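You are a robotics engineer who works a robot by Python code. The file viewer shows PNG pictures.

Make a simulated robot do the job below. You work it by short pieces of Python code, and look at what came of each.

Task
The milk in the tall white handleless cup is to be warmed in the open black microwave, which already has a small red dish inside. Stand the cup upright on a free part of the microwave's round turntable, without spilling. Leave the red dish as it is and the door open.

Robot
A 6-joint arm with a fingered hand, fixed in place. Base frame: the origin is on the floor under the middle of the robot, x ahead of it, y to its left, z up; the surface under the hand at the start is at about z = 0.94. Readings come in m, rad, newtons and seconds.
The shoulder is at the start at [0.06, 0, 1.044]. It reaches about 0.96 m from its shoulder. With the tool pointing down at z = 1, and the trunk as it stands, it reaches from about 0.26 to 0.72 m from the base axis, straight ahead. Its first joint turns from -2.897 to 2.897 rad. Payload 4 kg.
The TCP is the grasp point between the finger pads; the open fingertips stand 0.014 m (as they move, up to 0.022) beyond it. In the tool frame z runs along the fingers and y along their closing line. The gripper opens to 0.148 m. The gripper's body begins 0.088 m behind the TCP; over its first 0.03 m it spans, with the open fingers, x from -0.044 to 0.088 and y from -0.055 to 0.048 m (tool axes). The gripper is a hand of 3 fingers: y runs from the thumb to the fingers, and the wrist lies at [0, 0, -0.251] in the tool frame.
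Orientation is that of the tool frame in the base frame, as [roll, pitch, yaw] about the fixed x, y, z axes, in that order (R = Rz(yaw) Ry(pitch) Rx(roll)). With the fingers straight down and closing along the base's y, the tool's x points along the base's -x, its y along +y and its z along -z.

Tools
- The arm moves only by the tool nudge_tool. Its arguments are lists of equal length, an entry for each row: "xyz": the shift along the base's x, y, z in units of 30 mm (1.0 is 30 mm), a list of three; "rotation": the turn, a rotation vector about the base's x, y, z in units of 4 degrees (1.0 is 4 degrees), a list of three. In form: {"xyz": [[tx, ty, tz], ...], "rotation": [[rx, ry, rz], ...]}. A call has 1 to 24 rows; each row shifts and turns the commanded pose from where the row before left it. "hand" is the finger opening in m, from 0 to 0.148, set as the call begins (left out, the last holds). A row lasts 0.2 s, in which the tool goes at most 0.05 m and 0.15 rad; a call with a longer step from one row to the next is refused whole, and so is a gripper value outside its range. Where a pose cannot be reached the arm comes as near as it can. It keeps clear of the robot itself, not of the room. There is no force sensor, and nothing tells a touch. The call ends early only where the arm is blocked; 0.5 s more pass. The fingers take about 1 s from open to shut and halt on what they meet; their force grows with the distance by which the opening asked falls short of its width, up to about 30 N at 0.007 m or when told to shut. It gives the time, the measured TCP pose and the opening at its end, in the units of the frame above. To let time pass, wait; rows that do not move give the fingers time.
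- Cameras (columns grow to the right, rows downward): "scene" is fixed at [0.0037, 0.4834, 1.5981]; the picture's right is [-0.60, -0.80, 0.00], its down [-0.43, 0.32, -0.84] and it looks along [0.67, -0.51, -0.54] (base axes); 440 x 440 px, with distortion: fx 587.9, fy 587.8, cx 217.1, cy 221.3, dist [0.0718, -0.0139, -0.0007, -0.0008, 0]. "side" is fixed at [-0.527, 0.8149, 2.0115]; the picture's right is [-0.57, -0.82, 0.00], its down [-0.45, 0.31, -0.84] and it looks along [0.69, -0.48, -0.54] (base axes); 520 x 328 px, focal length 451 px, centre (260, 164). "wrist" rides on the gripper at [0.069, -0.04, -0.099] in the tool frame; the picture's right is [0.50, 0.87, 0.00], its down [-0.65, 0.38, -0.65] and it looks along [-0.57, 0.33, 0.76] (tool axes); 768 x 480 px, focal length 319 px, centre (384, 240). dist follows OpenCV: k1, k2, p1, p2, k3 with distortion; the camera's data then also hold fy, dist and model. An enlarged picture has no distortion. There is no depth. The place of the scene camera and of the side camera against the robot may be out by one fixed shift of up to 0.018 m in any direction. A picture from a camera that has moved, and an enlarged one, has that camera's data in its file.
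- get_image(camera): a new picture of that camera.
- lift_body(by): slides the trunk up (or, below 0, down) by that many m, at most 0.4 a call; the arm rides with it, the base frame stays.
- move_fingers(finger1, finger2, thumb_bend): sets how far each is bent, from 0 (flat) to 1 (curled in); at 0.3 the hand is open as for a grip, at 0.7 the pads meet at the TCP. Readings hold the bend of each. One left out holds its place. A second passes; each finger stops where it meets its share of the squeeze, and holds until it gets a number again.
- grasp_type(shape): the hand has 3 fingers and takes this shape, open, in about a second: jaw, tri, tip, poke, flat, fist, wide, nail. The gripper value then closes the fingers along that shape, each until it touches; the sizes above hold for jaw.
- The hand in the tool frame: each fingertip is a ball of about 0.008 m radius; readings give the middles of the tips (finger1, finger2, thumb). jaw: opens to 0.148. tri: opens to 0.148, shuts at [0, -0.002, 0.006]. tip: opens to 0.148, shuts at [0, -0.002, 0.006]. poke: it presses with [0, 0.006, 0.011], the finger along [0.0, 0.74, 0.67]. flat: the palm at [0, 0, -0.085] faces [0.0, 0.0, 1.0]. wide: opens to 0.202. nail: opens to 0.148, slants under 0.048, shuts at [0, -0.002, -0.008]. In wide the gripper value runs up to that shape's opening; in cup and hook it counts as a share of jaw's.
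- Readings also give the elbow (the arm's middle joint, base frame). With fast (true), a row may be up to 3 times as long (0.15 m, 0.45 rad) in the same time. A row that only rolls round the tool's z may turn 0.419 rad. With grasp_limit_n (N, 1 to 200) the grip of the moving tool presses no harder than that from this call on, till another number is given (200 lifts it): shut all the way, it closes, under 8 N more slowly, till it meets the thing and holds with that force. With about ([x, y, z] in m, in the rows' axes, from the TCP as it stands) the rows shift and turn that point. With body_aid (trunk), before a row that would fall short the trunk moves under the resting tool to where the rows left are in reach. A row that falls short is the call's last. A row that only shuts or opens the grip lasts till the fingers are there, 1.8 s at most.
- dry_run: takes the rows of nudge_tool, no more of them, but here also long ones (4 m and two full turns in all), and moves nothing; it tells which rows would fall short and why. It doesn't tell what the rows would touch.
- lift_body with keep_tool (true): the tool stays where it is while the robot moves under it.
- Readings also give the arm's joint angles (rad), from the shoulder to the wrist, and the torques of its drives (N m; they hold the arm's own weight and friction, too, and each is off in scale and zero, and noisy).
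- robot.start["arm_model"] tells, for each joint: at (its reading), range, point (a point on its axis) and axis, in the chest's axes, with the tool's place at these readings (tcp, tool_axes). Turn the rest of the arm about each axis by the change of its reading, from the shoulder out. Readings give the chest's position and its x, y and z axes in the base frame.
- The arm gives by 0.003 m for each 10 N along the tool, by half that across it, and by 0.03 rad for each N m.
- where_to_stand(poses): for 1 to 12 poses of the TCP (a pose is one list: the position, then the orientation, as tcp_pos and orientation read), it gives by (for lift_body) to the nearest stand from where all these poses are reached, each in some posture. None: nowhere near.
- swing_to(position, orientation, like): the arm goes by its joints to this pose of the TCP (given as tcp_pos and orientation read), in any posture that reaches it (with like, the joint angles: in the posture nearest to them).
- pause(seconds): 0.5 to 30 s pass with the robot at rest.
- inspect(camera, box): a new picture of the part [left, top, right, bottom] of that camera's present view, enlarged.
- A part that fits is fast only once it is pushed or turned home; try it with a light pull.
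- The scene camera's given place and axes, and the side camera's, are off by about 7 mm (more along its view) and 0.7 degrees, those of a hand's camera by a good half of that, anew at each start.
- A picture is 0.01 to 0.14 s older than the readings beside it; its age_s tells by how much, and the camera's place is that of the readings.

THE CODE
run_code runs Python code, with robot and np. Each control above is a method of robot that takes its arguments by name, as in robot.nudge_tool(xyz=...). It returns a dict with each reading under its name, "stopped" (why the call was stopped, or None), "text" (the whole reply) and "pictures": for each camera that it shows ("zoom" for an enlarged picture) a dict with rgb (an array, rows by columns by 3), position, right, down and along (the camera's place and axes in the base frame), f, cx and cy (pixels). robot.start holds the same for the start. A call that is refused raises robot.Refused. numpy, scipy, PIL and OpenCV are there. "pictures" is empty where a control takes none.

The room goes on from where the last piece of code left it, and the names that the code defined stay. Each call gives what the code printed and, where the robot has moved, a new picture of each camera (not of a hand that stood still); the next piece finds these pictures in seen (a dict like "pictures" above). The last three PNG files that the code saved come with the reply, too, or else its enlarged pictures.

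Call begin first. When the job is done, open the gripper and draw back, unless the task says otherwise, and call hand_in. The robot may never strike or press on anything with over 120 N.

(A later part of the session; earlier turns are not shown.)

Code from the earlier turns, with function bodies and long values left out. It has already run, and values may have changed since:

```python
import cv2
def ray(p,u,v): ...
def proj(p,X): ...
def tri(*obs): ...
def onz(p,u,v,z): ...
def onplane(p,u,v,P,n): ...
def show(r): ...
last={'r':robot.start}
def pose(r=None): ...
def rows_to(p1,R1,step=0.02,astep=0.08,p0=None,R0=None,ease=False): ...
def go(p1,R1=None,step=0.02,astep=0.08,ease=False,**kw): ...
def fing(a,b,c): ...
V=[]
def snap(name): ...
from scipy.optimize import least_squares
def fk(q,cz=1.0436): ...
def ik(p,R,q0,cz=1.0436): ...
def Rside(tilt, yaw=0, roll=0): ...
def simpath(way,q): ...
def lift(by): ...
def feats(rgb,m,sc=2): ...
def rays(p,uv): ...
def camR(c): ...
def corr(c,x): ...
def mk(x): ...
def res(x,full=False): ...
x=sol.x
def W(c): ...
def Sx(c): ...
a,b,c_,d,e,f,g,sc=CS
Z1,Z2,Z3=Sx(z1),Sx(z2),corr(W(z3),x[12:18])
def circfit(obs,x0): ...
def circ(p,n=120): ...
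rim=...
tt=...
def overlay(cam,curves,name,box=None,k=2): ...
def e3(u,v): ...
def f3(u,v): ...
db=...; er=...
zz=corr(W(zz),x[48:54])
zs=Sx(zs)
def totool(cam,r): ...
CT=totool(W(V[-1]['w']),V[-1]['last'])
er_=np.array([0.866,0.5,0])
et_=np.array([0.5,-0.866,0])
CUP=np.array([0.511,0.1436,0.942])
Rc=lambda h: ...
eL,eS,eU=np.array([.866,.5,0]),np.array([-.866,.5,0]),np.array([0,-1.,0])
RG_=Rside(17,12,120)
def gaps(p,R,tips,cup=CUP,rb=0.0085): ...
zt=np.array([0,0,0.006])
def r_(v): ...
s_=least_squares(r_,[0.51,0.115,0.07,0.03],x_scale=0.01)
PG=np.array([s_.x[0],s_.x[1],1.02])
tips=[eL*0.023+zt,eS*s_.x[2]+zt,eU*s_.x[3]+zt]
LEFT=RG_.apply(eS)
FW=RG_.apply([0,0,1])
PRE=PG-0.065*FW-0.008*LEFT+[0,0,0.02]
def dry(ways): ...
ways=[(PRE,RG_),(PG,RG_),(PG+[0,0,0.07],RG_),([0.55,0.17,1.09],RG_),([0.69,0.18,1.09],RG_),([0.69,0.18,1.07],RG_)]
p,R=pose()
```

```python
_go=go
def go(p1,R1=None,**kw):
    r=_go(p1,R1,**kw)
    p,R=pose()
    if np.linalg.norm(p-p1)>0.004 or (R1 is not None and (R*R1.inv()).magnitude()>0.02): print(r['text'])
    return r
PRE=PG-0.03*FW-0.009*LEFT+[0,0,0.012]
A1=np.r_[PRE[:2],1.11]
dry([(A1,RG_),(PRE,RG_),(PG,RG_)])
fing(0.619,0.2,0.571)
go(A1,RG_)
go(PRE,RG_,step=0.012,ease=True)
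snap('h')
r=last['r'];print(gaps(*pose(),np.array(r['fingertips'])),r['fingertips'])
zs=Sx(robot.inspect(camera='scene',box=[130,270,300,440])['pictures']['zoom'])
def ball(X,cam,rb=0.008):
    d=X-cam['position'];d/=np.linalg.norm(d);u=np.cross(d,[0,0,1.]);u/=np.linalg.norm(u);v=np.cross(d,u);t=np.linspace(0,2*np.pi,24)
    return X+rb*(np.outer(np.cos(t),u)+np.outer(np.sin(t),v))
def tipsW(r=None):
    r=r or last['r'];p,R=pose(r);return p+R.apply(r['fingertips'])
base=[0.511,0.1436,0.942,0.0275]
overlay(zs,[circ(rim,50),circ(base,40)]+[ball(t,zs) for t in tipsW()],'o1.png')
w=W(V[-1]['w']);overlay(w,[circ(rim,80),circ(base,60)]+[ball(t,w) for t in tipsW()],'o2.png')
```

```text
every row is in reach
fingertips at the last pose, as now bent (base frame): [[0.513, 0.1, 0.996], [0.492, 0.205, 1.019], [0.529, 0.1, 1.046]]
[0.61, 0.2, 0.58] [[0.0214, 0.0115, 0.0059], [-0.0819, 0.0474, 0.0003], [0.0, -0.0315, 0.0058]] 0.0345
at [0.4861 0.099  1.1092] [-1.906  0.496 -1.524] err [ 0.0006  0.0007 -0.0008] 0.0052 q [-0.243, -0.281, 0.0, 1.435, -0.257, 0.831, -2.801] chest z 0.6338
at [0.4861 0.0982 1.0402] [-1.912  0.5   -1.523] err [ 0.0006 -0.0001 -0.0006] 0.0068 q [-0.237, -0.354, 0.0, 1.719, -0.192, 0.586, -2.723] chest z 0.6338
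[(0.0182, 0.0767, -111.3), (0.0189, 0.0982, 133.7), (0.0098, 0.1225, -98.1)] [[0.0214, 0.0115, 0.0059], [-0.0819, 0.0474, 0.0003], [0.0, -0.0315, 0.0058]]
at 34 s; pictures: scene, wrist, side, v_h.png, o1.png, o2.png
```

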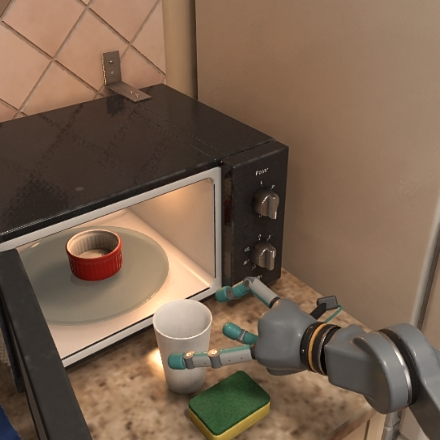

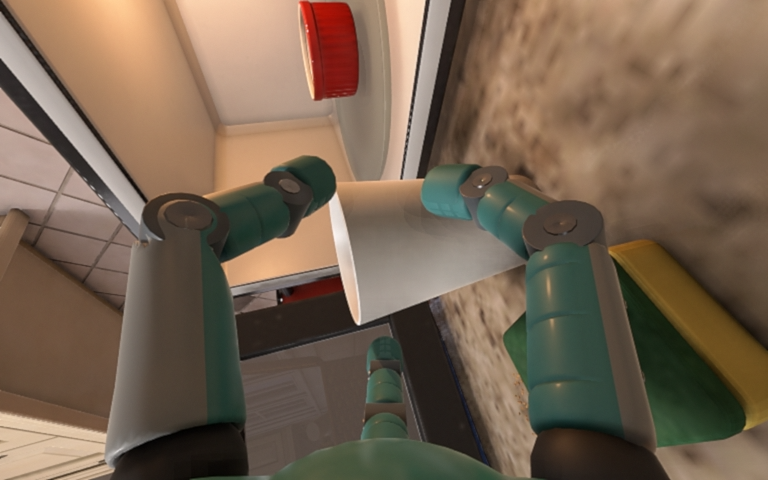

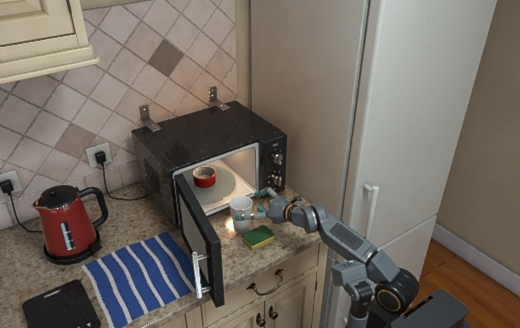

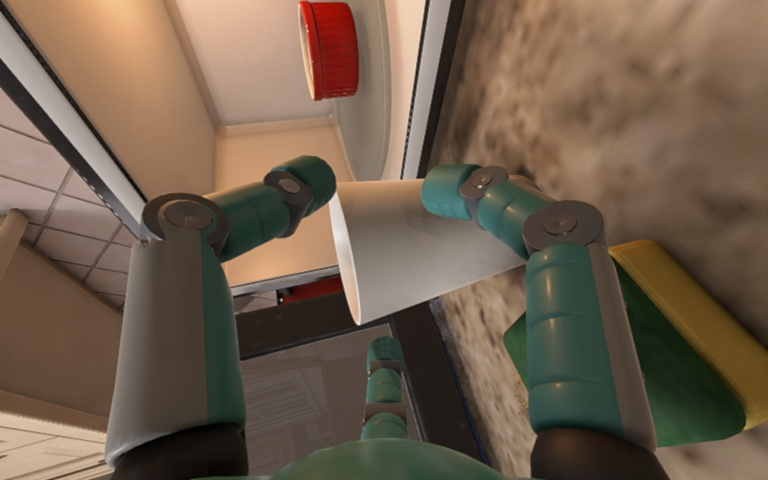

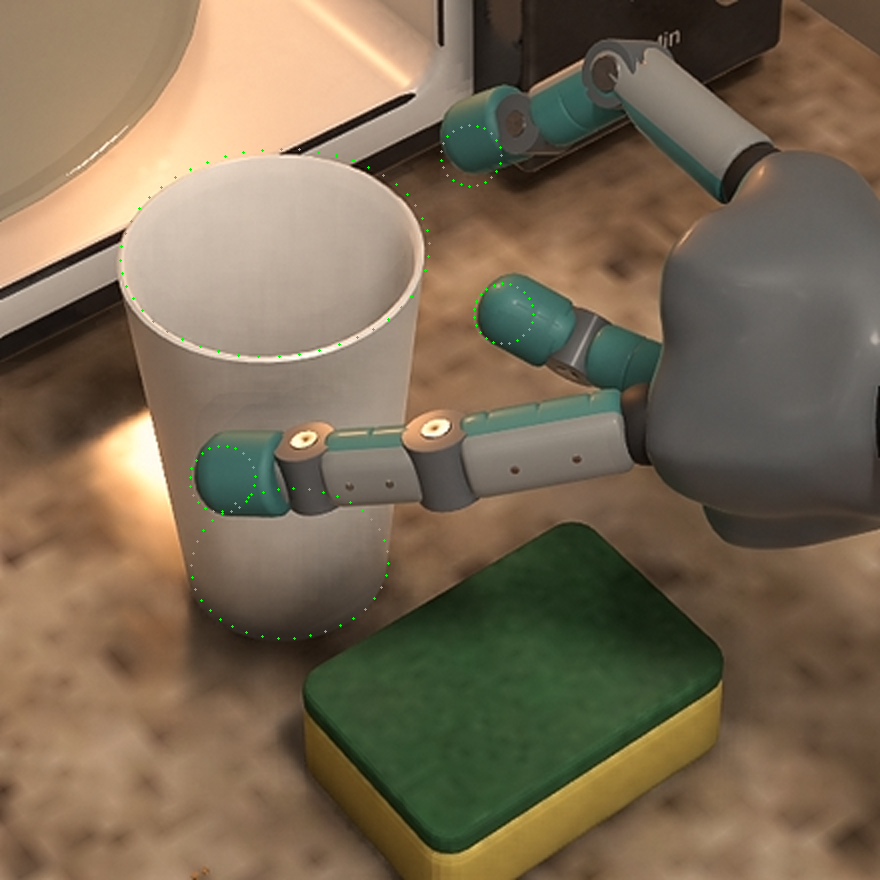

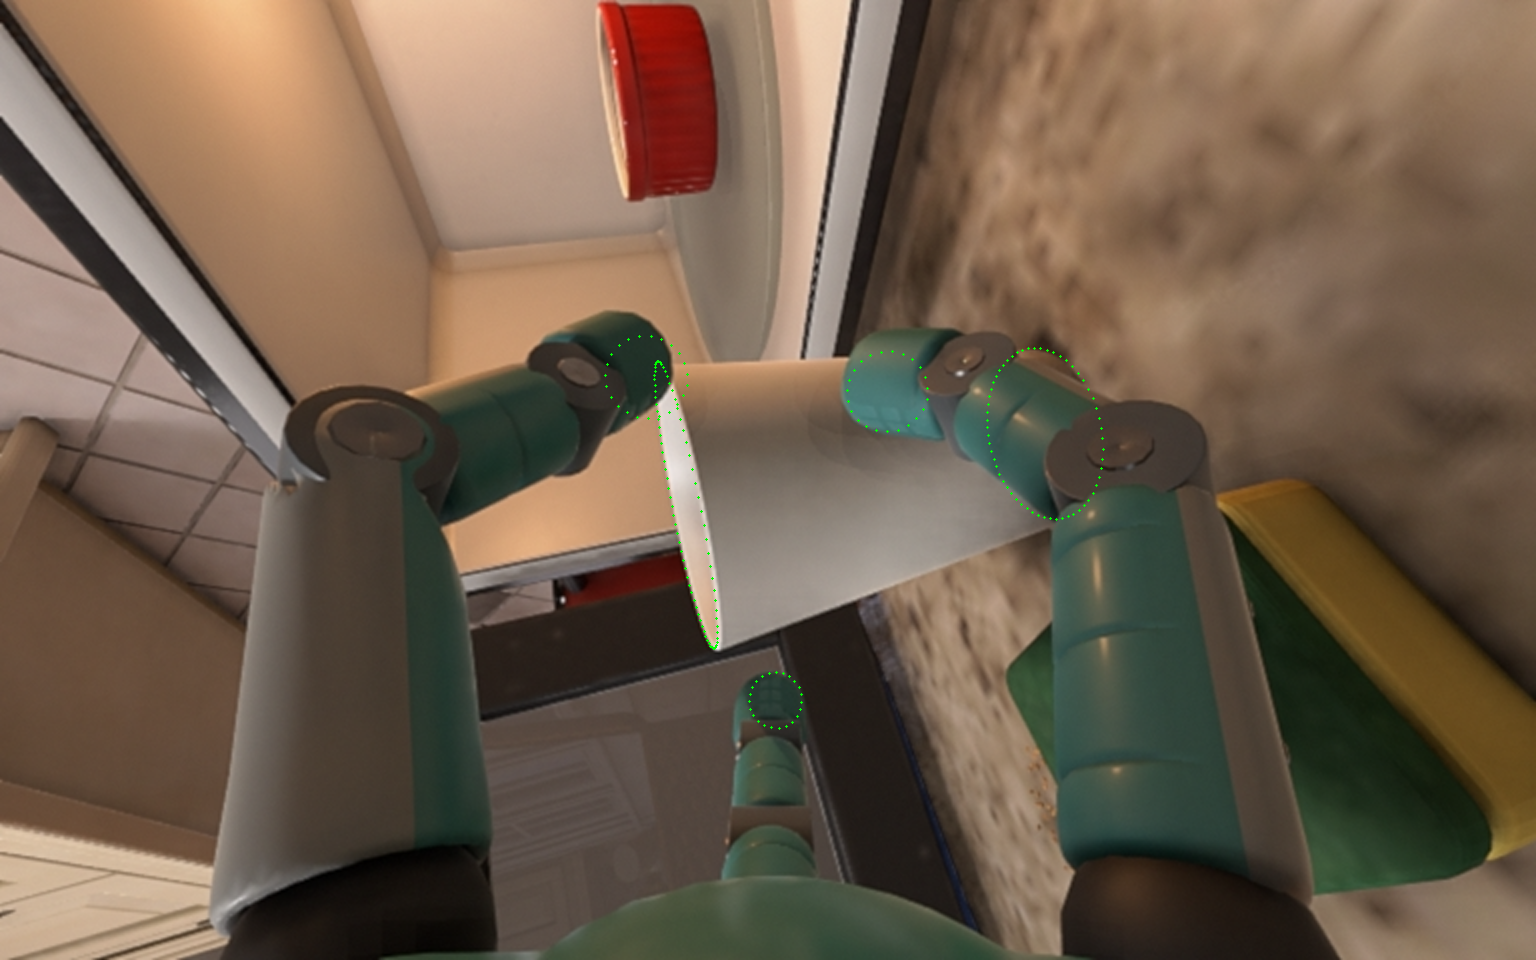

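```python
PG2=PG+[0,0,-0.003]
go(PG2-0.008*LEFT,RG_,step=0.008,ease=True)
snap('i')
def look(cupc=(0.511,0.1436,0.942),box=[130,270,300,440]):
    r=last['r'];print(gaps(*pose(),np.array(r['fingertips'])),r['fingertips'])
    zs=Sx(robot.inspect(camera='scene',box=box)['pictures']['zoom'])
    cv=[circ([cupc[0],cupc[1],cupc[2]+0.115,0.0395],50),circ([*cupc,0.0275],40)]
    overlay(zs,cv+[ball(t,zs) for t in tipsW()],'o1.png')
    w=W(robot.get_image(camera='wrist')['pictures']['wrist']);overlay(w,cv+[ball(t,w) for t in tipsW()],'o2.png')
    return zs,w
zs,w=look()
```

```text
at [0.5129 0.1033 1.0198] [-1.913  0.5   -1.532] err [-0.0004 -0.0019  0.0028] 0.0035 q [-0.243, -0.304, 0.0, 1.758, -0.206, 0.483, -2.653] chest z 0.6338
[(0.0112, 0.0563, -85.6), (0.0111, 0.0778, 108.3), (0.0095, 0.1021, -70.8)] [[0.0214, 0.0115, 0.0059], [-0.0819, 0.0474, 0.0003], [0.0, -0.0315, 0.0058]]
at 36 s; pictures: scene, wrist, side, v_i.png, o1.png, o2.png
```

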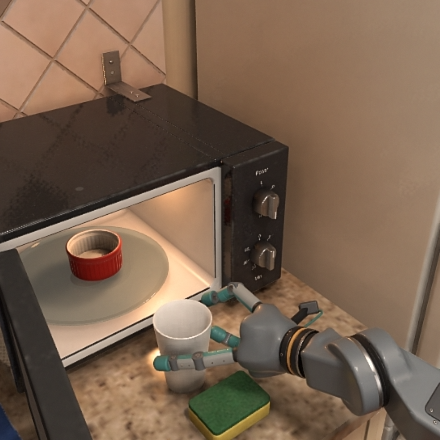

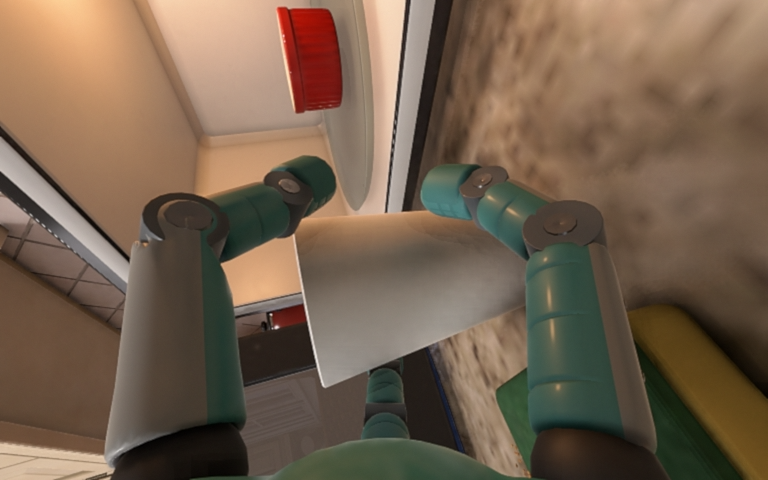

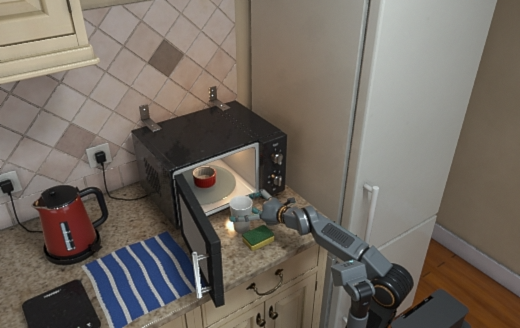

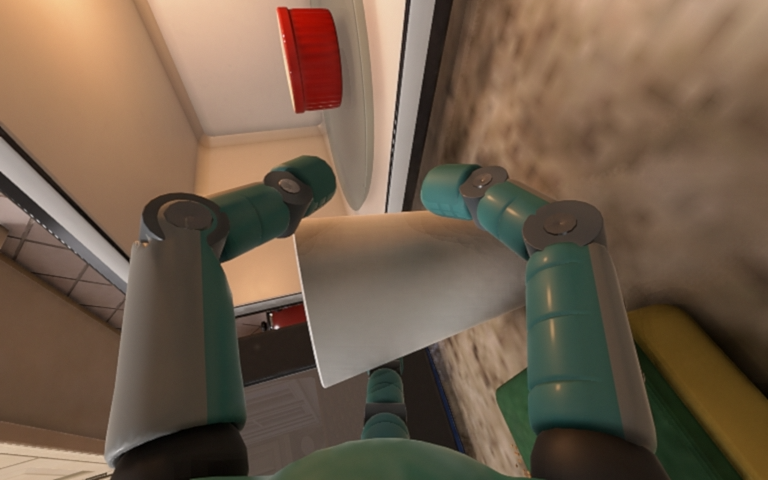

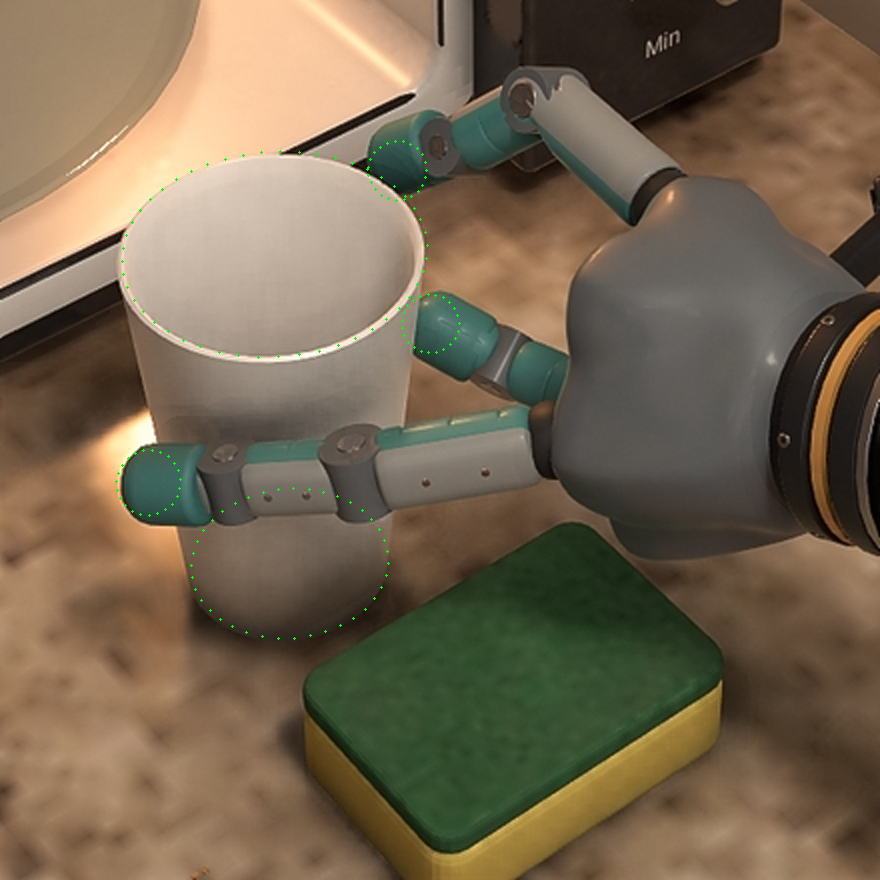

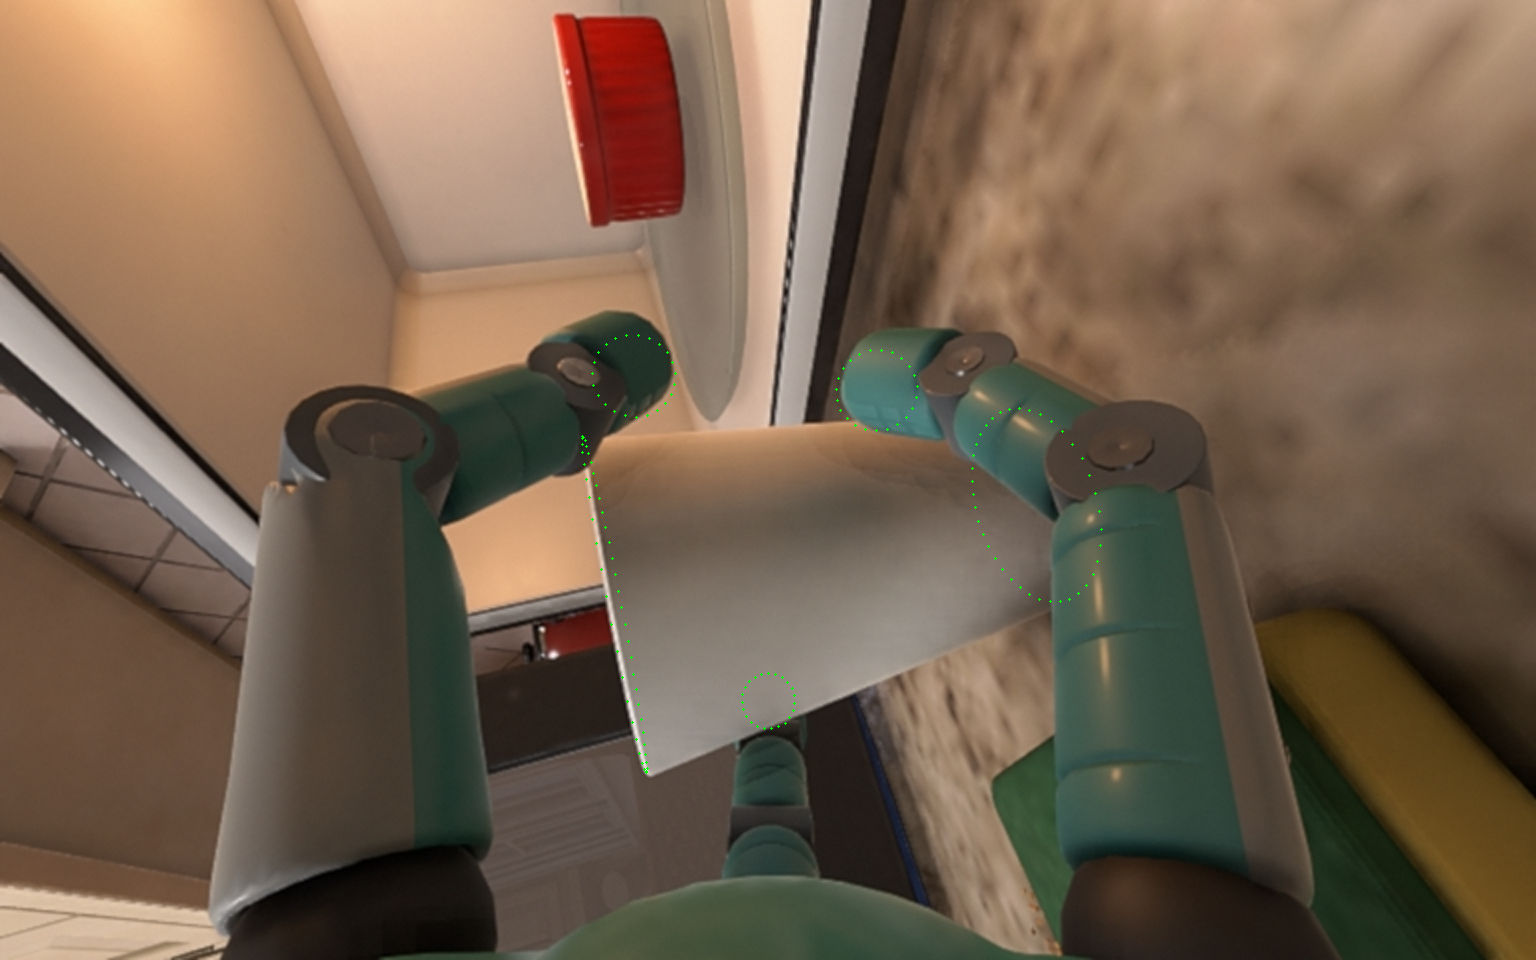

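```python
def rel(d,n=4,rot=(0,0,0),**kw):
    t=np.linspace(0,1,n+1); w=np.diff(0.5-0.5*np.cos(np.pi*t))
    r=robot.nudge_tool(xyz=[list(np.array(d)*k/0.03) for k in w],rotation=[list(np.array(rot)*k/np.radians(4)) for k in w],**kw);last['r']=r
    print('rel',r['stopped'],r['tcp_pos'],r['orientation'],r['bend'],r['joint torques']);return r
r=robot.move_fingers(finger1=0.628);last['r']=r
rel(0.007*LEFT+[0.0005,0,-0.0015])
r=robot.move_fingers(finger2=0.29);last['r']=r
zs,w=look()
```

```text
rel None [0.5112, 0.1097, 1.0157] [-1.913, 0.5, -1.532] [0.62, 0.2, 0.58] [-0.39, -2.59, 0.0, -7.46, -0.1, -0.73, -0.03]
[(0.0033, 0.0536, -86.0), (0.0081, 0.073, 105.9), (0.003, 0.0979, -70.1)] [[0.0195, 0.0106, 0.0064], [-0.0733, 0.0421, 0.0032], [0.0, -0.0315, 0.0058]]
at 39 s; pictures: scene, wrist, side, o1.png, o2.png
```

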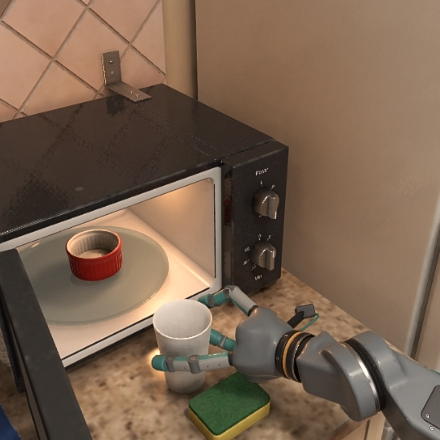

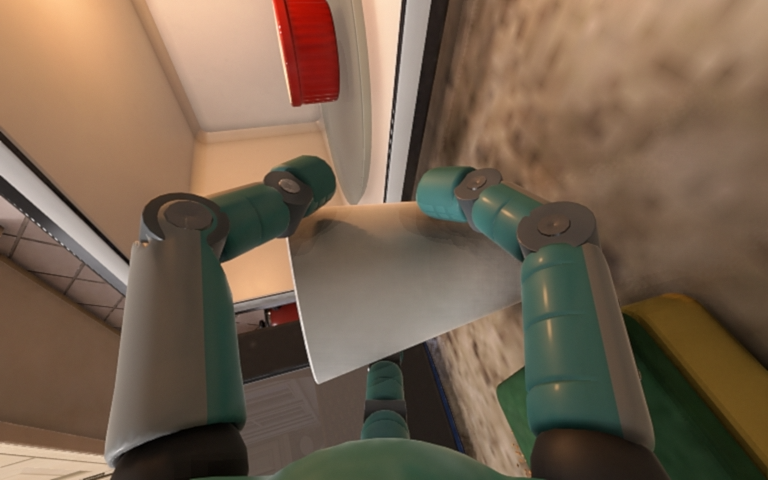

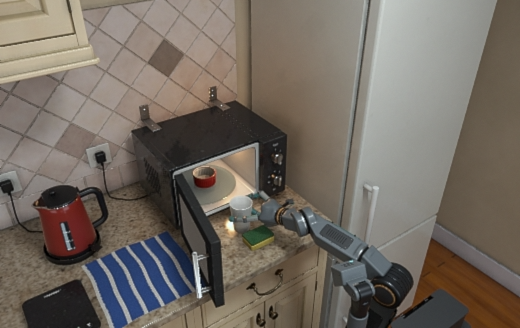

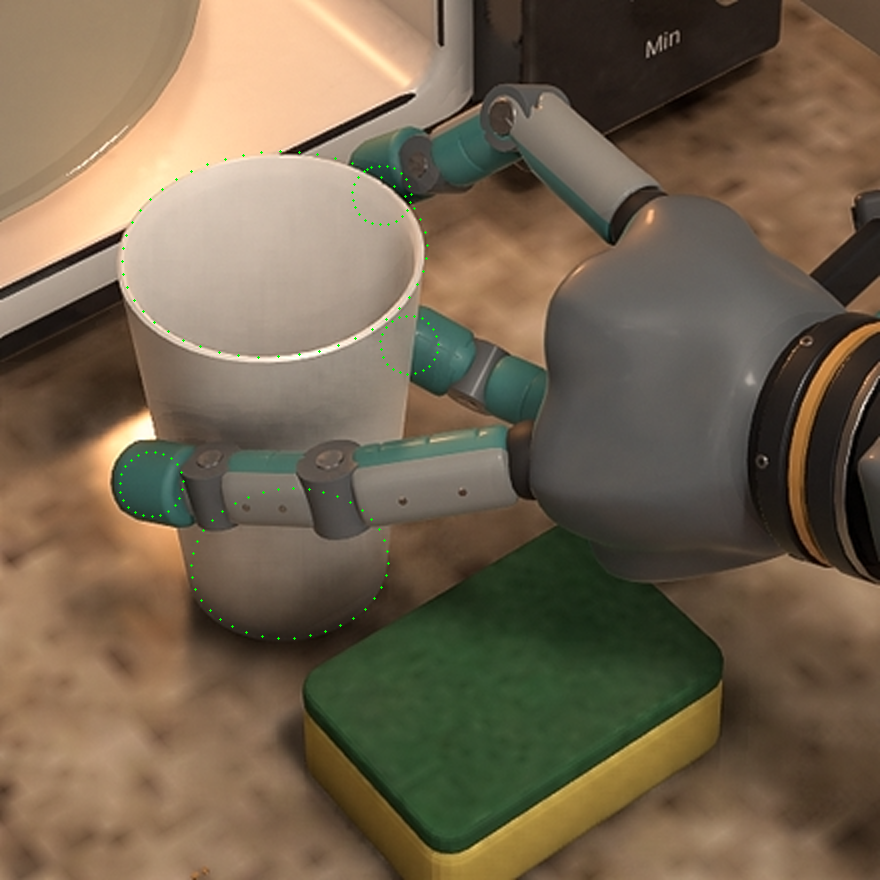

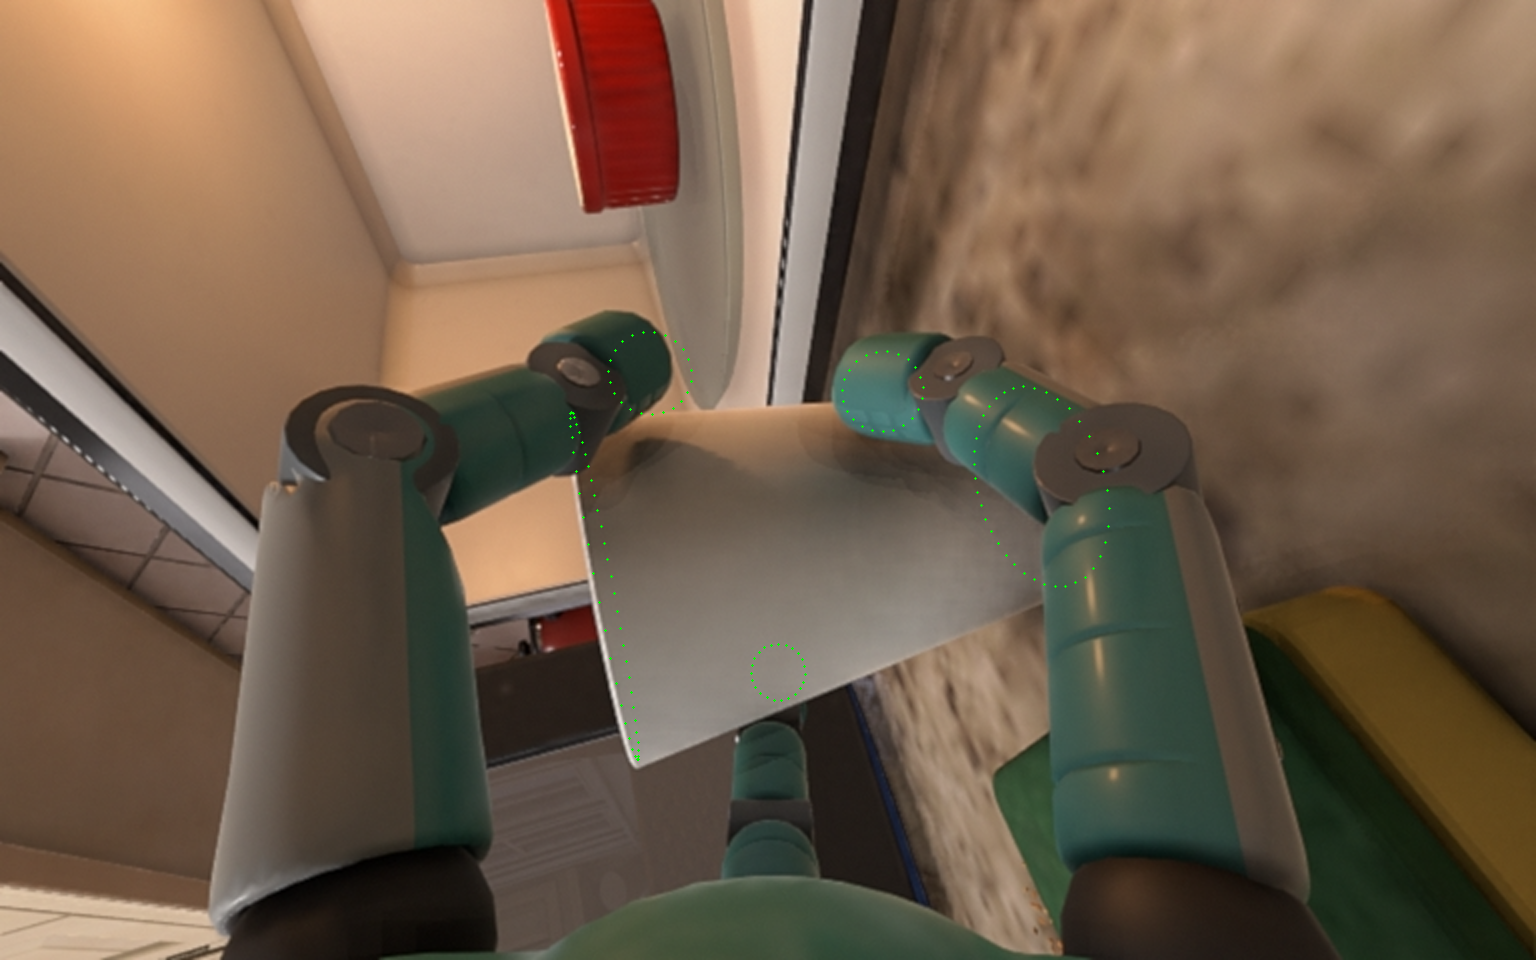

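```python
def mf(**kw):
    r=robot.move_fingers(**kw);last['r']=r
    t=np.array(r['fingertips']);print(kw,r['bend'],'radial',np.linalg.norm(t[:,:2],axis=1),t.tolist(),r['tcp_pos'],r['stopped']);return r
def zoomcup(box=[130,270,300,440]):
    return Sx(robot.inspect(camera='scene',box=box)['pictures']['zoom'])
def shift(a,b,box):
    ga=cv2.cvtColor(a['rgb'],cv2.COLOR_RGB2GRAY).astype(np.float32);gb=cv2.cvtColor(b['rgb'],cv2.COLOR_RGB2GRAY).astype(np.float32)
    l,t,r,bt=box;m=cv2.matchTemplate(gb[t-15:bt+15,l-15:r+15],ga[t:bt,l:r],cv2.TM_CCOEFF_NORMED);j,i=np.unravel_index(m.argmax(),m.shape);return (int(i-15),int(j-15),round(float(m.max()),2))
ref=zs
rel(0.002*LEFT)
for b_ in (0.32,0.34):
    mf(finger2=b_);z=zoomcup();print('rim shift',shift(ref,z,(50,70,160,190)),'base',shift(ref,z,(90,280,150,330)))
zs,w=look()
```

```text
rel None [0.5128, 0.1132, 1.0164] [-1.913, 0.5, -1.532] [0.62, 0.28, 0.58] [-0.33, -2.6, -0.14, -7.11, -0.1, -0.87, -0.03]
{'finger2': 0.32} [0.62, 0.32, 0.58] radial [0.0222 0.0794 0.0315] [[0.0195, 0.0106, 0.0064], [-0.0686, 0.04, 0.0051], [0.0, -0.0315, 0.0058]] [0.5112, 0.113, 1.0164] None
rim shift (0, 0, 1.0) base (0, 0, 1.0)
{'finger2': 0.34} [0.62, 0.34, 0.58] radial [0.0222 0.0747 0.0315] [[0.0195, 0.0106, 0.0064], [-0.0649, 0.037, 0.0067], [0.0, -0.0315, 0.0058]] [0.5111, 0.1131, 1.0164] None
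rim shift (1, -1, 0.99) base (1, -1, 1.0)
[(0.0001, 0.0544, -85.9), (0.0013, 0.073, 101.4), (-0.0, 0.0987, -68.9)] [[0.0195, 0.0106, 0.0064], [-0.0649, 0.037, 0.0067], [0.0, -0.0315, 0.0058]]
at 42 s; pictures: scene, wrist, side, o1.png, o2.png
```

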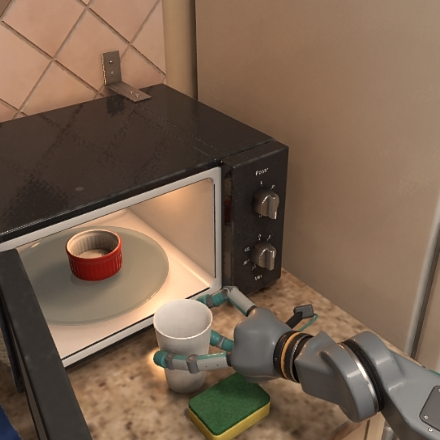

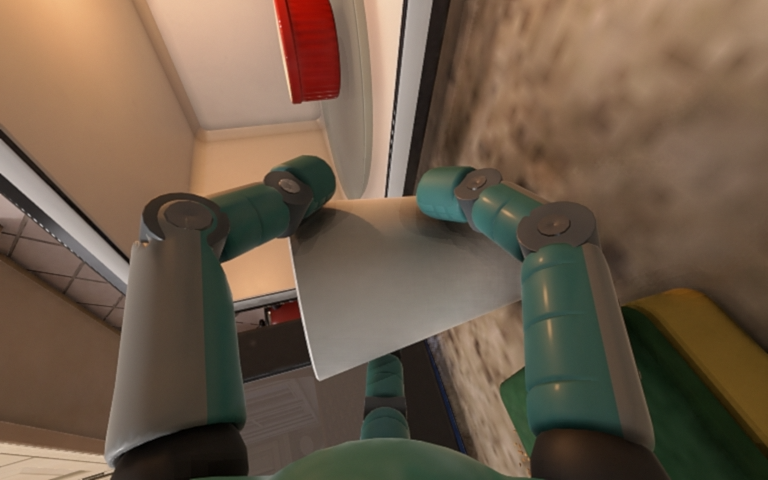

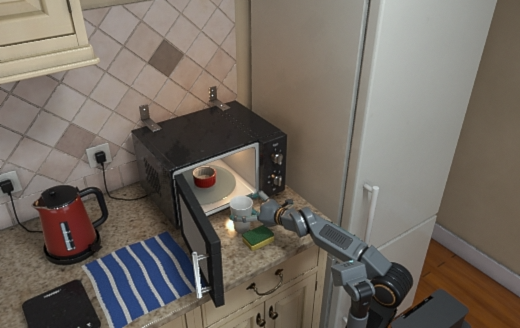

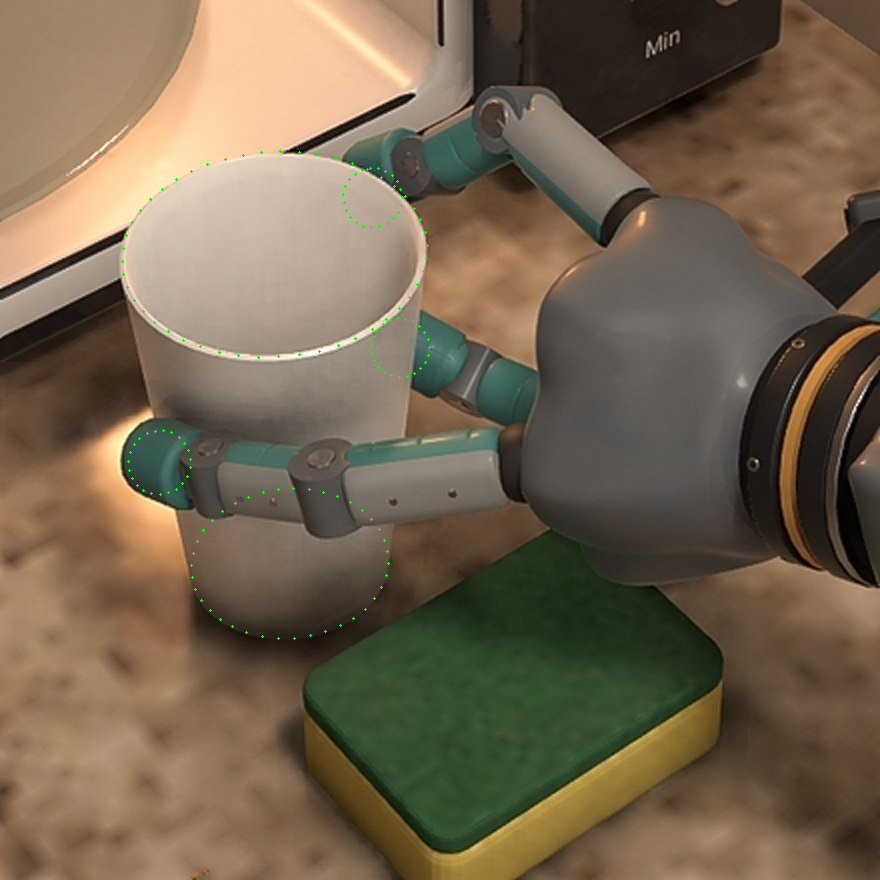

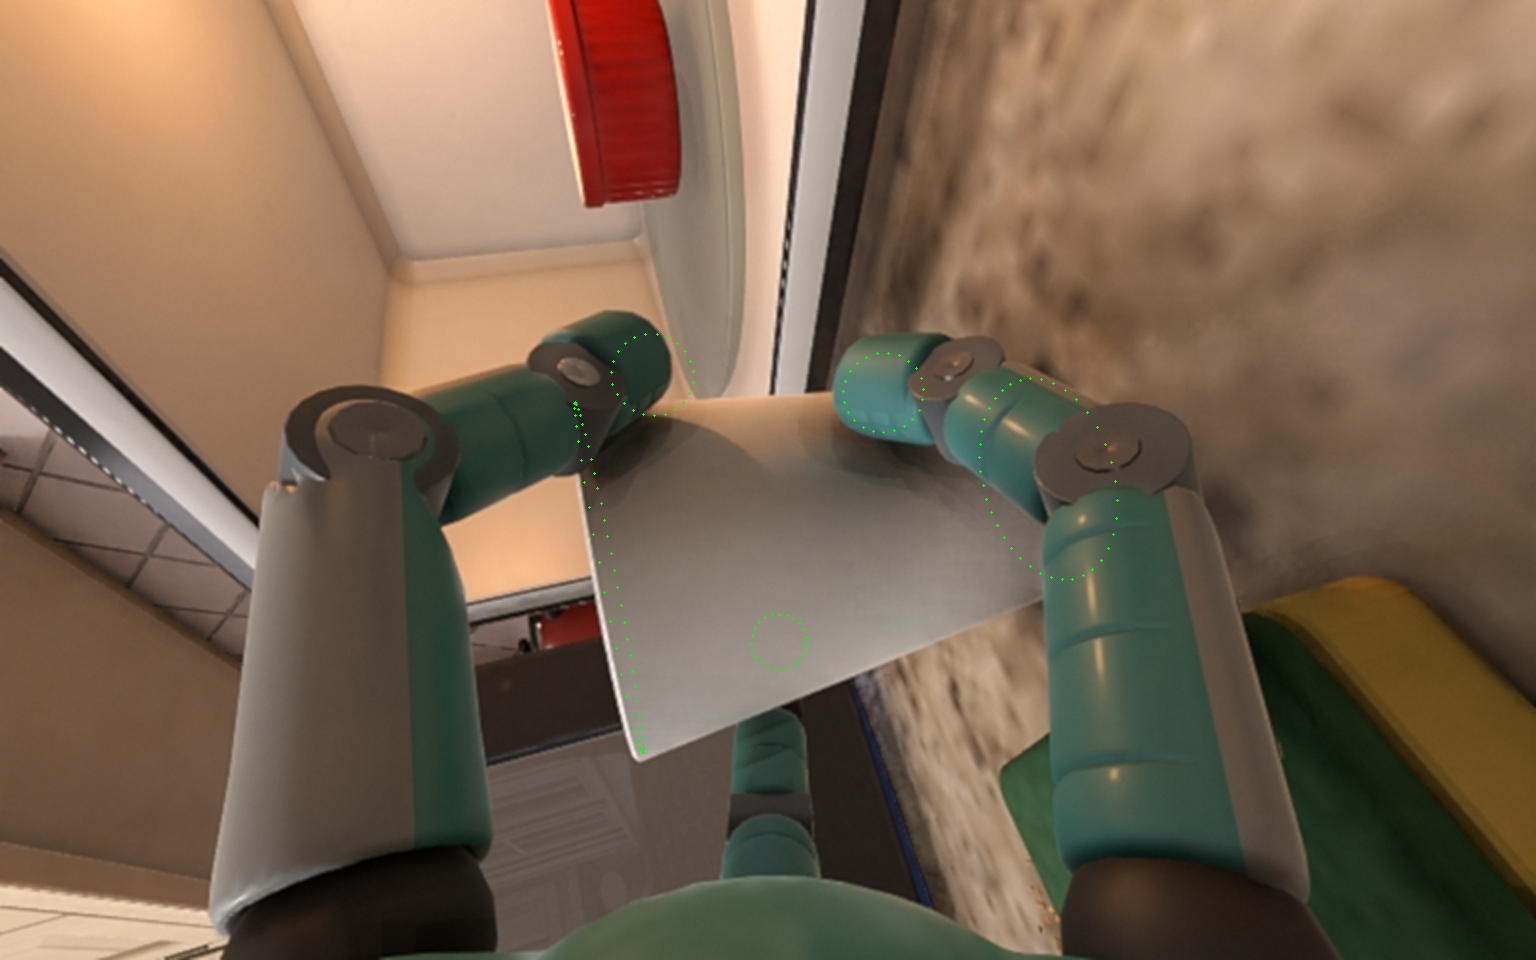

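```python
for b_ in (0.355,0.37,0.39):
    mf(finger2=b_);z=zoomcup();print('rim shift',shift(ref,z,(50,70,160,190)),'base',shift(ref,z,(90,280,150,330)))
zs,w=look();print(last['r']['text'])
```

```text
{'finger2': 0.355} [0.62, 0.35, 0.58] radial [0.0222 0.0743 0.0315] [[0.0195, 0.0106, 0.0064], [-0.0644, 0.0371, 0.0048], [0.0, -0.0315, 0.0058]] [0.5111, 0.1131, 1.0164] None
rim shift (3, -1, 0.98) base (3, -1, 0.99)
{'finger2': 0.37} [0.62, 0.37, 0.56] radial [0.0235 0.07   0.0322] [[0.0201, 0.0122, 0.0062], [-0.0606, 0.035, 0.007], [-0.0011, -0.0322, 0.0043]] [0.5111, 0.1128, 1.0164] None
rim shift (8, -4, 0.98) base (7, -4, 0.98)
{'finger2': 0.39} [0.62, 0.37, 0.56] radial [0.0232 0.0688 0.0315] [[0.0197, 0.0122, 0.0068], [-0.0597, 0.0341, 0.0088], [-0.0004, -0.0315, 0.0041]] [0.5111, 0.1129, 1.0163] None
rim shift (7, -5, 0.95) base (5, -5, 0.99)
[(-0.0001, 0.0528, -86.1), (-0.0047, 0.072, 98.7), (-0.0005, 0.0993, -70.8)] [[0.0197, 0.0122, 0.0068], [-0.0597, 0.0341, 0.0088], [-0.0004, -0.0315, 0.0041]]
time: 45.9
tcp_pos: [0.5111, 0.1129, 1.0163]
orientation: [-1.915, 0.498, -1.531]
finger_gap: 0.0327
shape: fingers
bend: [0.62, 0.37, 0.56]
fingertips: [[0.0197, 0.0122, 0.0068], [-0.0597, 0.0341, 0.0088], [-0.0004, -0.0315, 0.0041]]
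joint angles: [-0.286, -0.298, 0.0, 1.758, -0.307, 0.485, -2.55]
joint torques: [-0.17, -2.9, -0.15, -7.9, -0.04, -0.78, -0.05]
elbow: [-0.0168, -0.0217, 1.0191]
trunk travel left (down, up): [-0.065, 0.525]
chest position: [0.0001, -0.0, 0.6338]
chest axes: [[1.0, 0.0, 0.0004], [0.0, 1.0, -0.0004], [-0.0004, 0.0004, 1.0]]
at 46 s; pictures: scene, wrist, side, o1.png, o2.png
```

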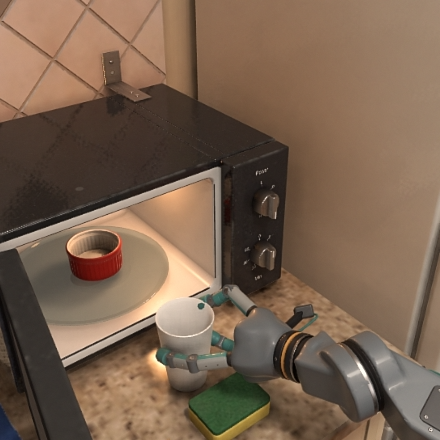

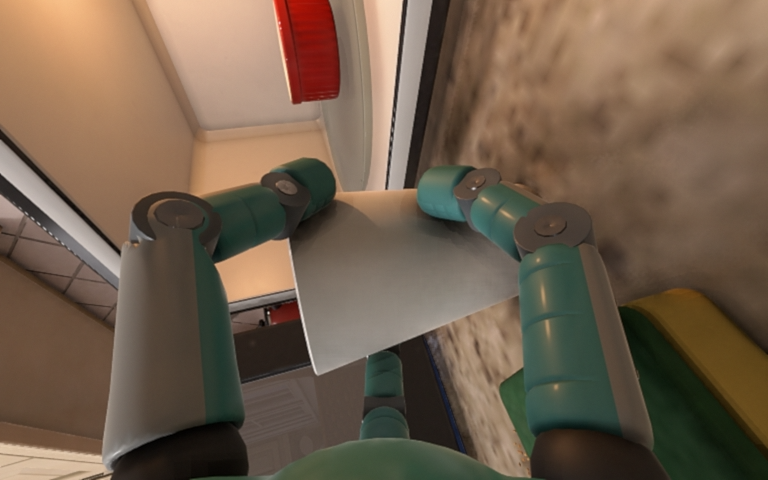

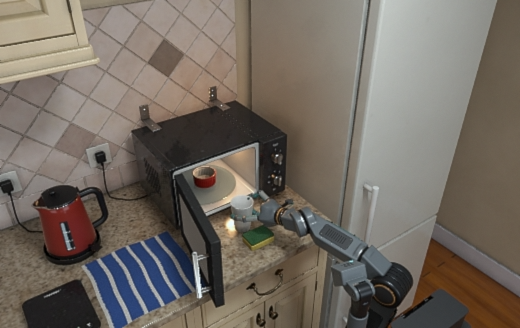

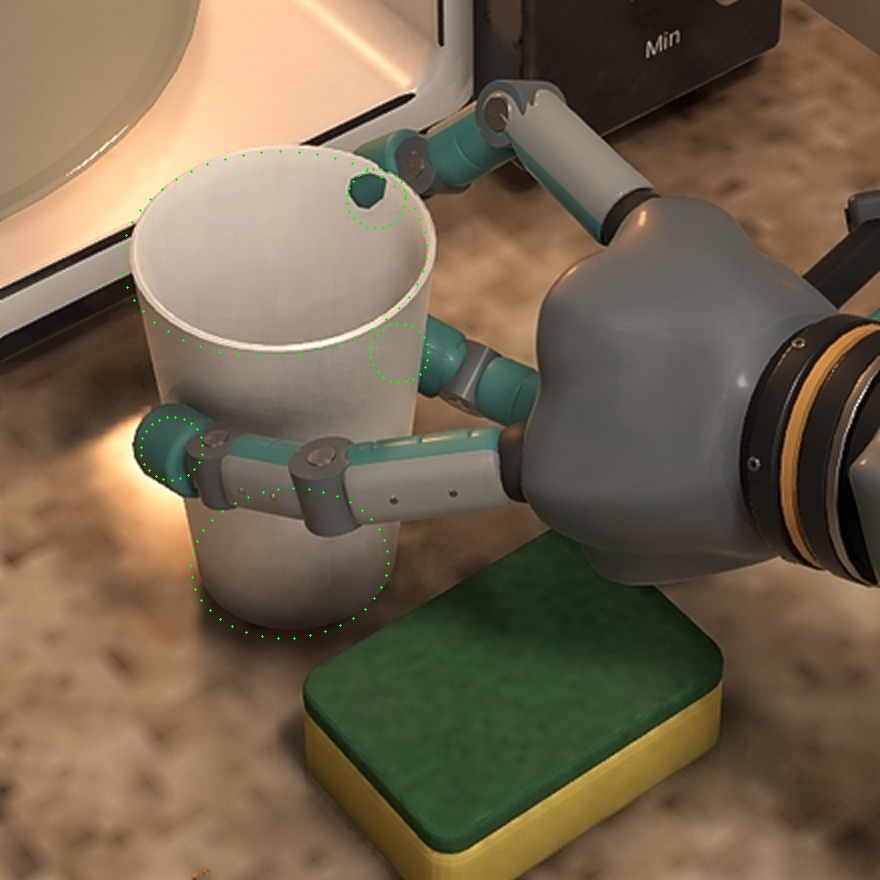

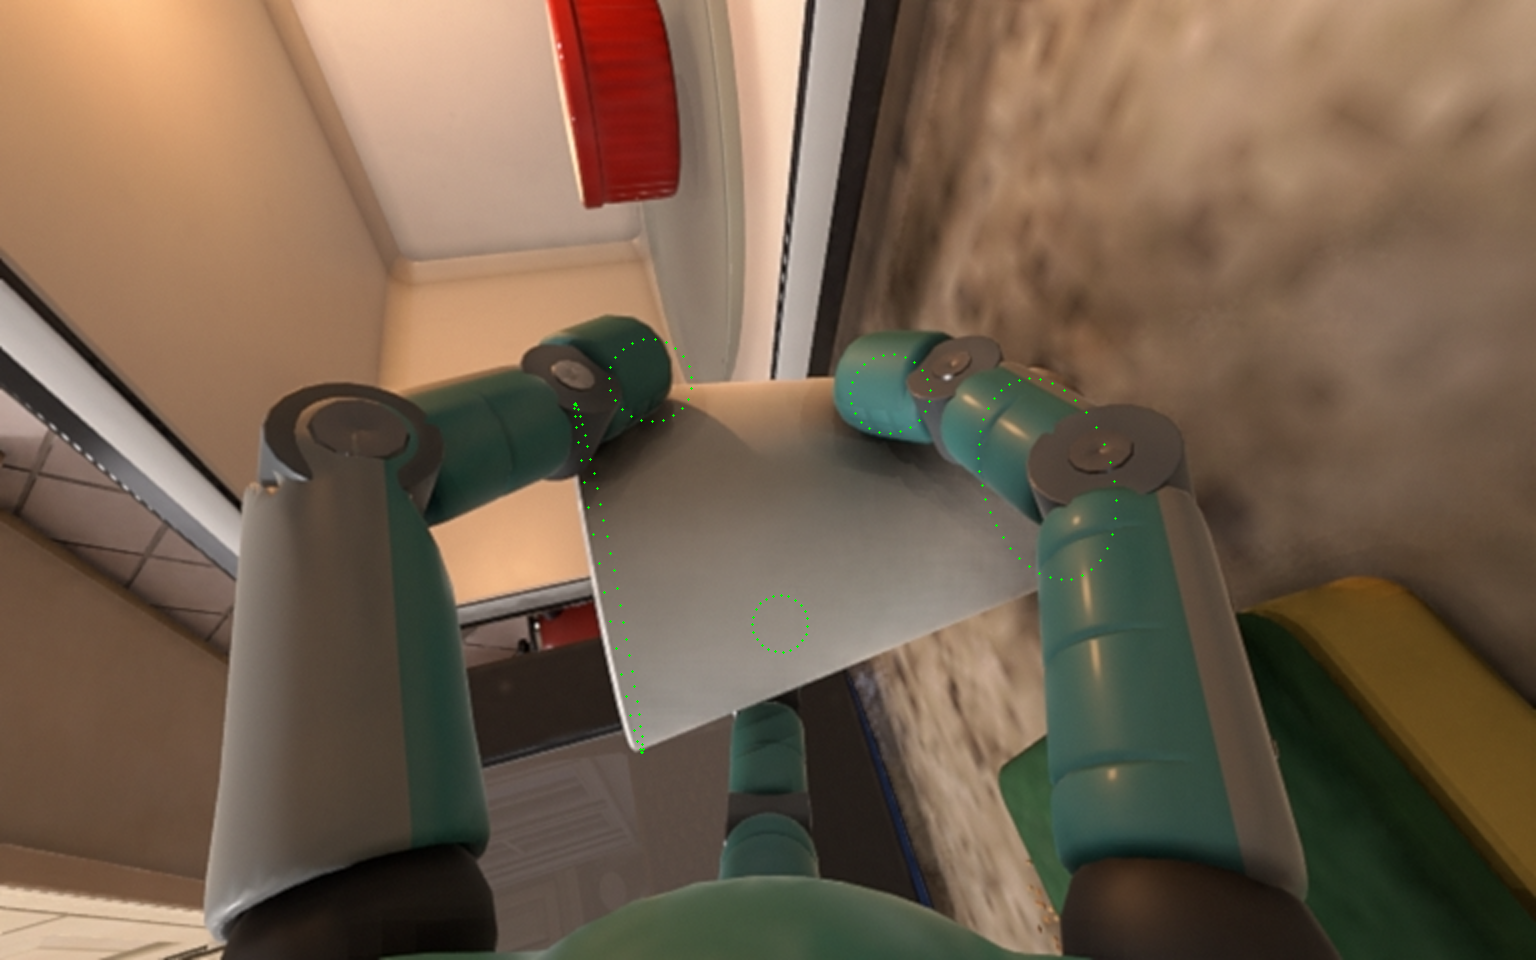

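```python
wg=W(robot.get_image(camera='wrist')['pictures']['wrist']);zg=zs;rg=last['r']
rel([0,0,0.012],n=6)
w1=W(robot.get_image(camera='wrist')['pictures']['wrist']);z_1=zoomcup([130,260,300,430])
r=robot.pause(seconds=2);last['r']=r
w2=W(robot.get_image(camera='wrist')['pictures']['wrist']);z_2=zoomcup([130,260,300,430])
print('in hand',shift(wg,w1,(295,330,345,385)),shift(w1,w2,(295,330,345,385)),'scene',shift(z_1,z_2,(50,70,160,190)),shift(z_1,z_2,(90,280,150,330)))
zs,w=look((0.512,0.1405,0.955),[130,260,300,430])
```

```text
rel None [0.5114, 0.1126, 1.0277] [-1.915, 0.498, -1.531] [0.61, 0.37, 0.57] [0.18, -4.29, -0.14, -8.58, 0.04, -1.02, -0.05]
in hand (2, -1, 0.98) (0, 0, 1.0) scene (0, 0, 0.99) (0, 0, 1.0)
[(-0.0008, 0.0641, -83.5), (-0.0062, 0.0846, 100.8), (-0.0006, 0.1101, -68.2)] [[0.0198, 0.0118, 0.0084], [-0.0602, 0.0338, 0.0069], [0.0, -0.0316, 0.0062]]
at 50 s; pictures: scene, wrist, side, o1.png, o2.png
```

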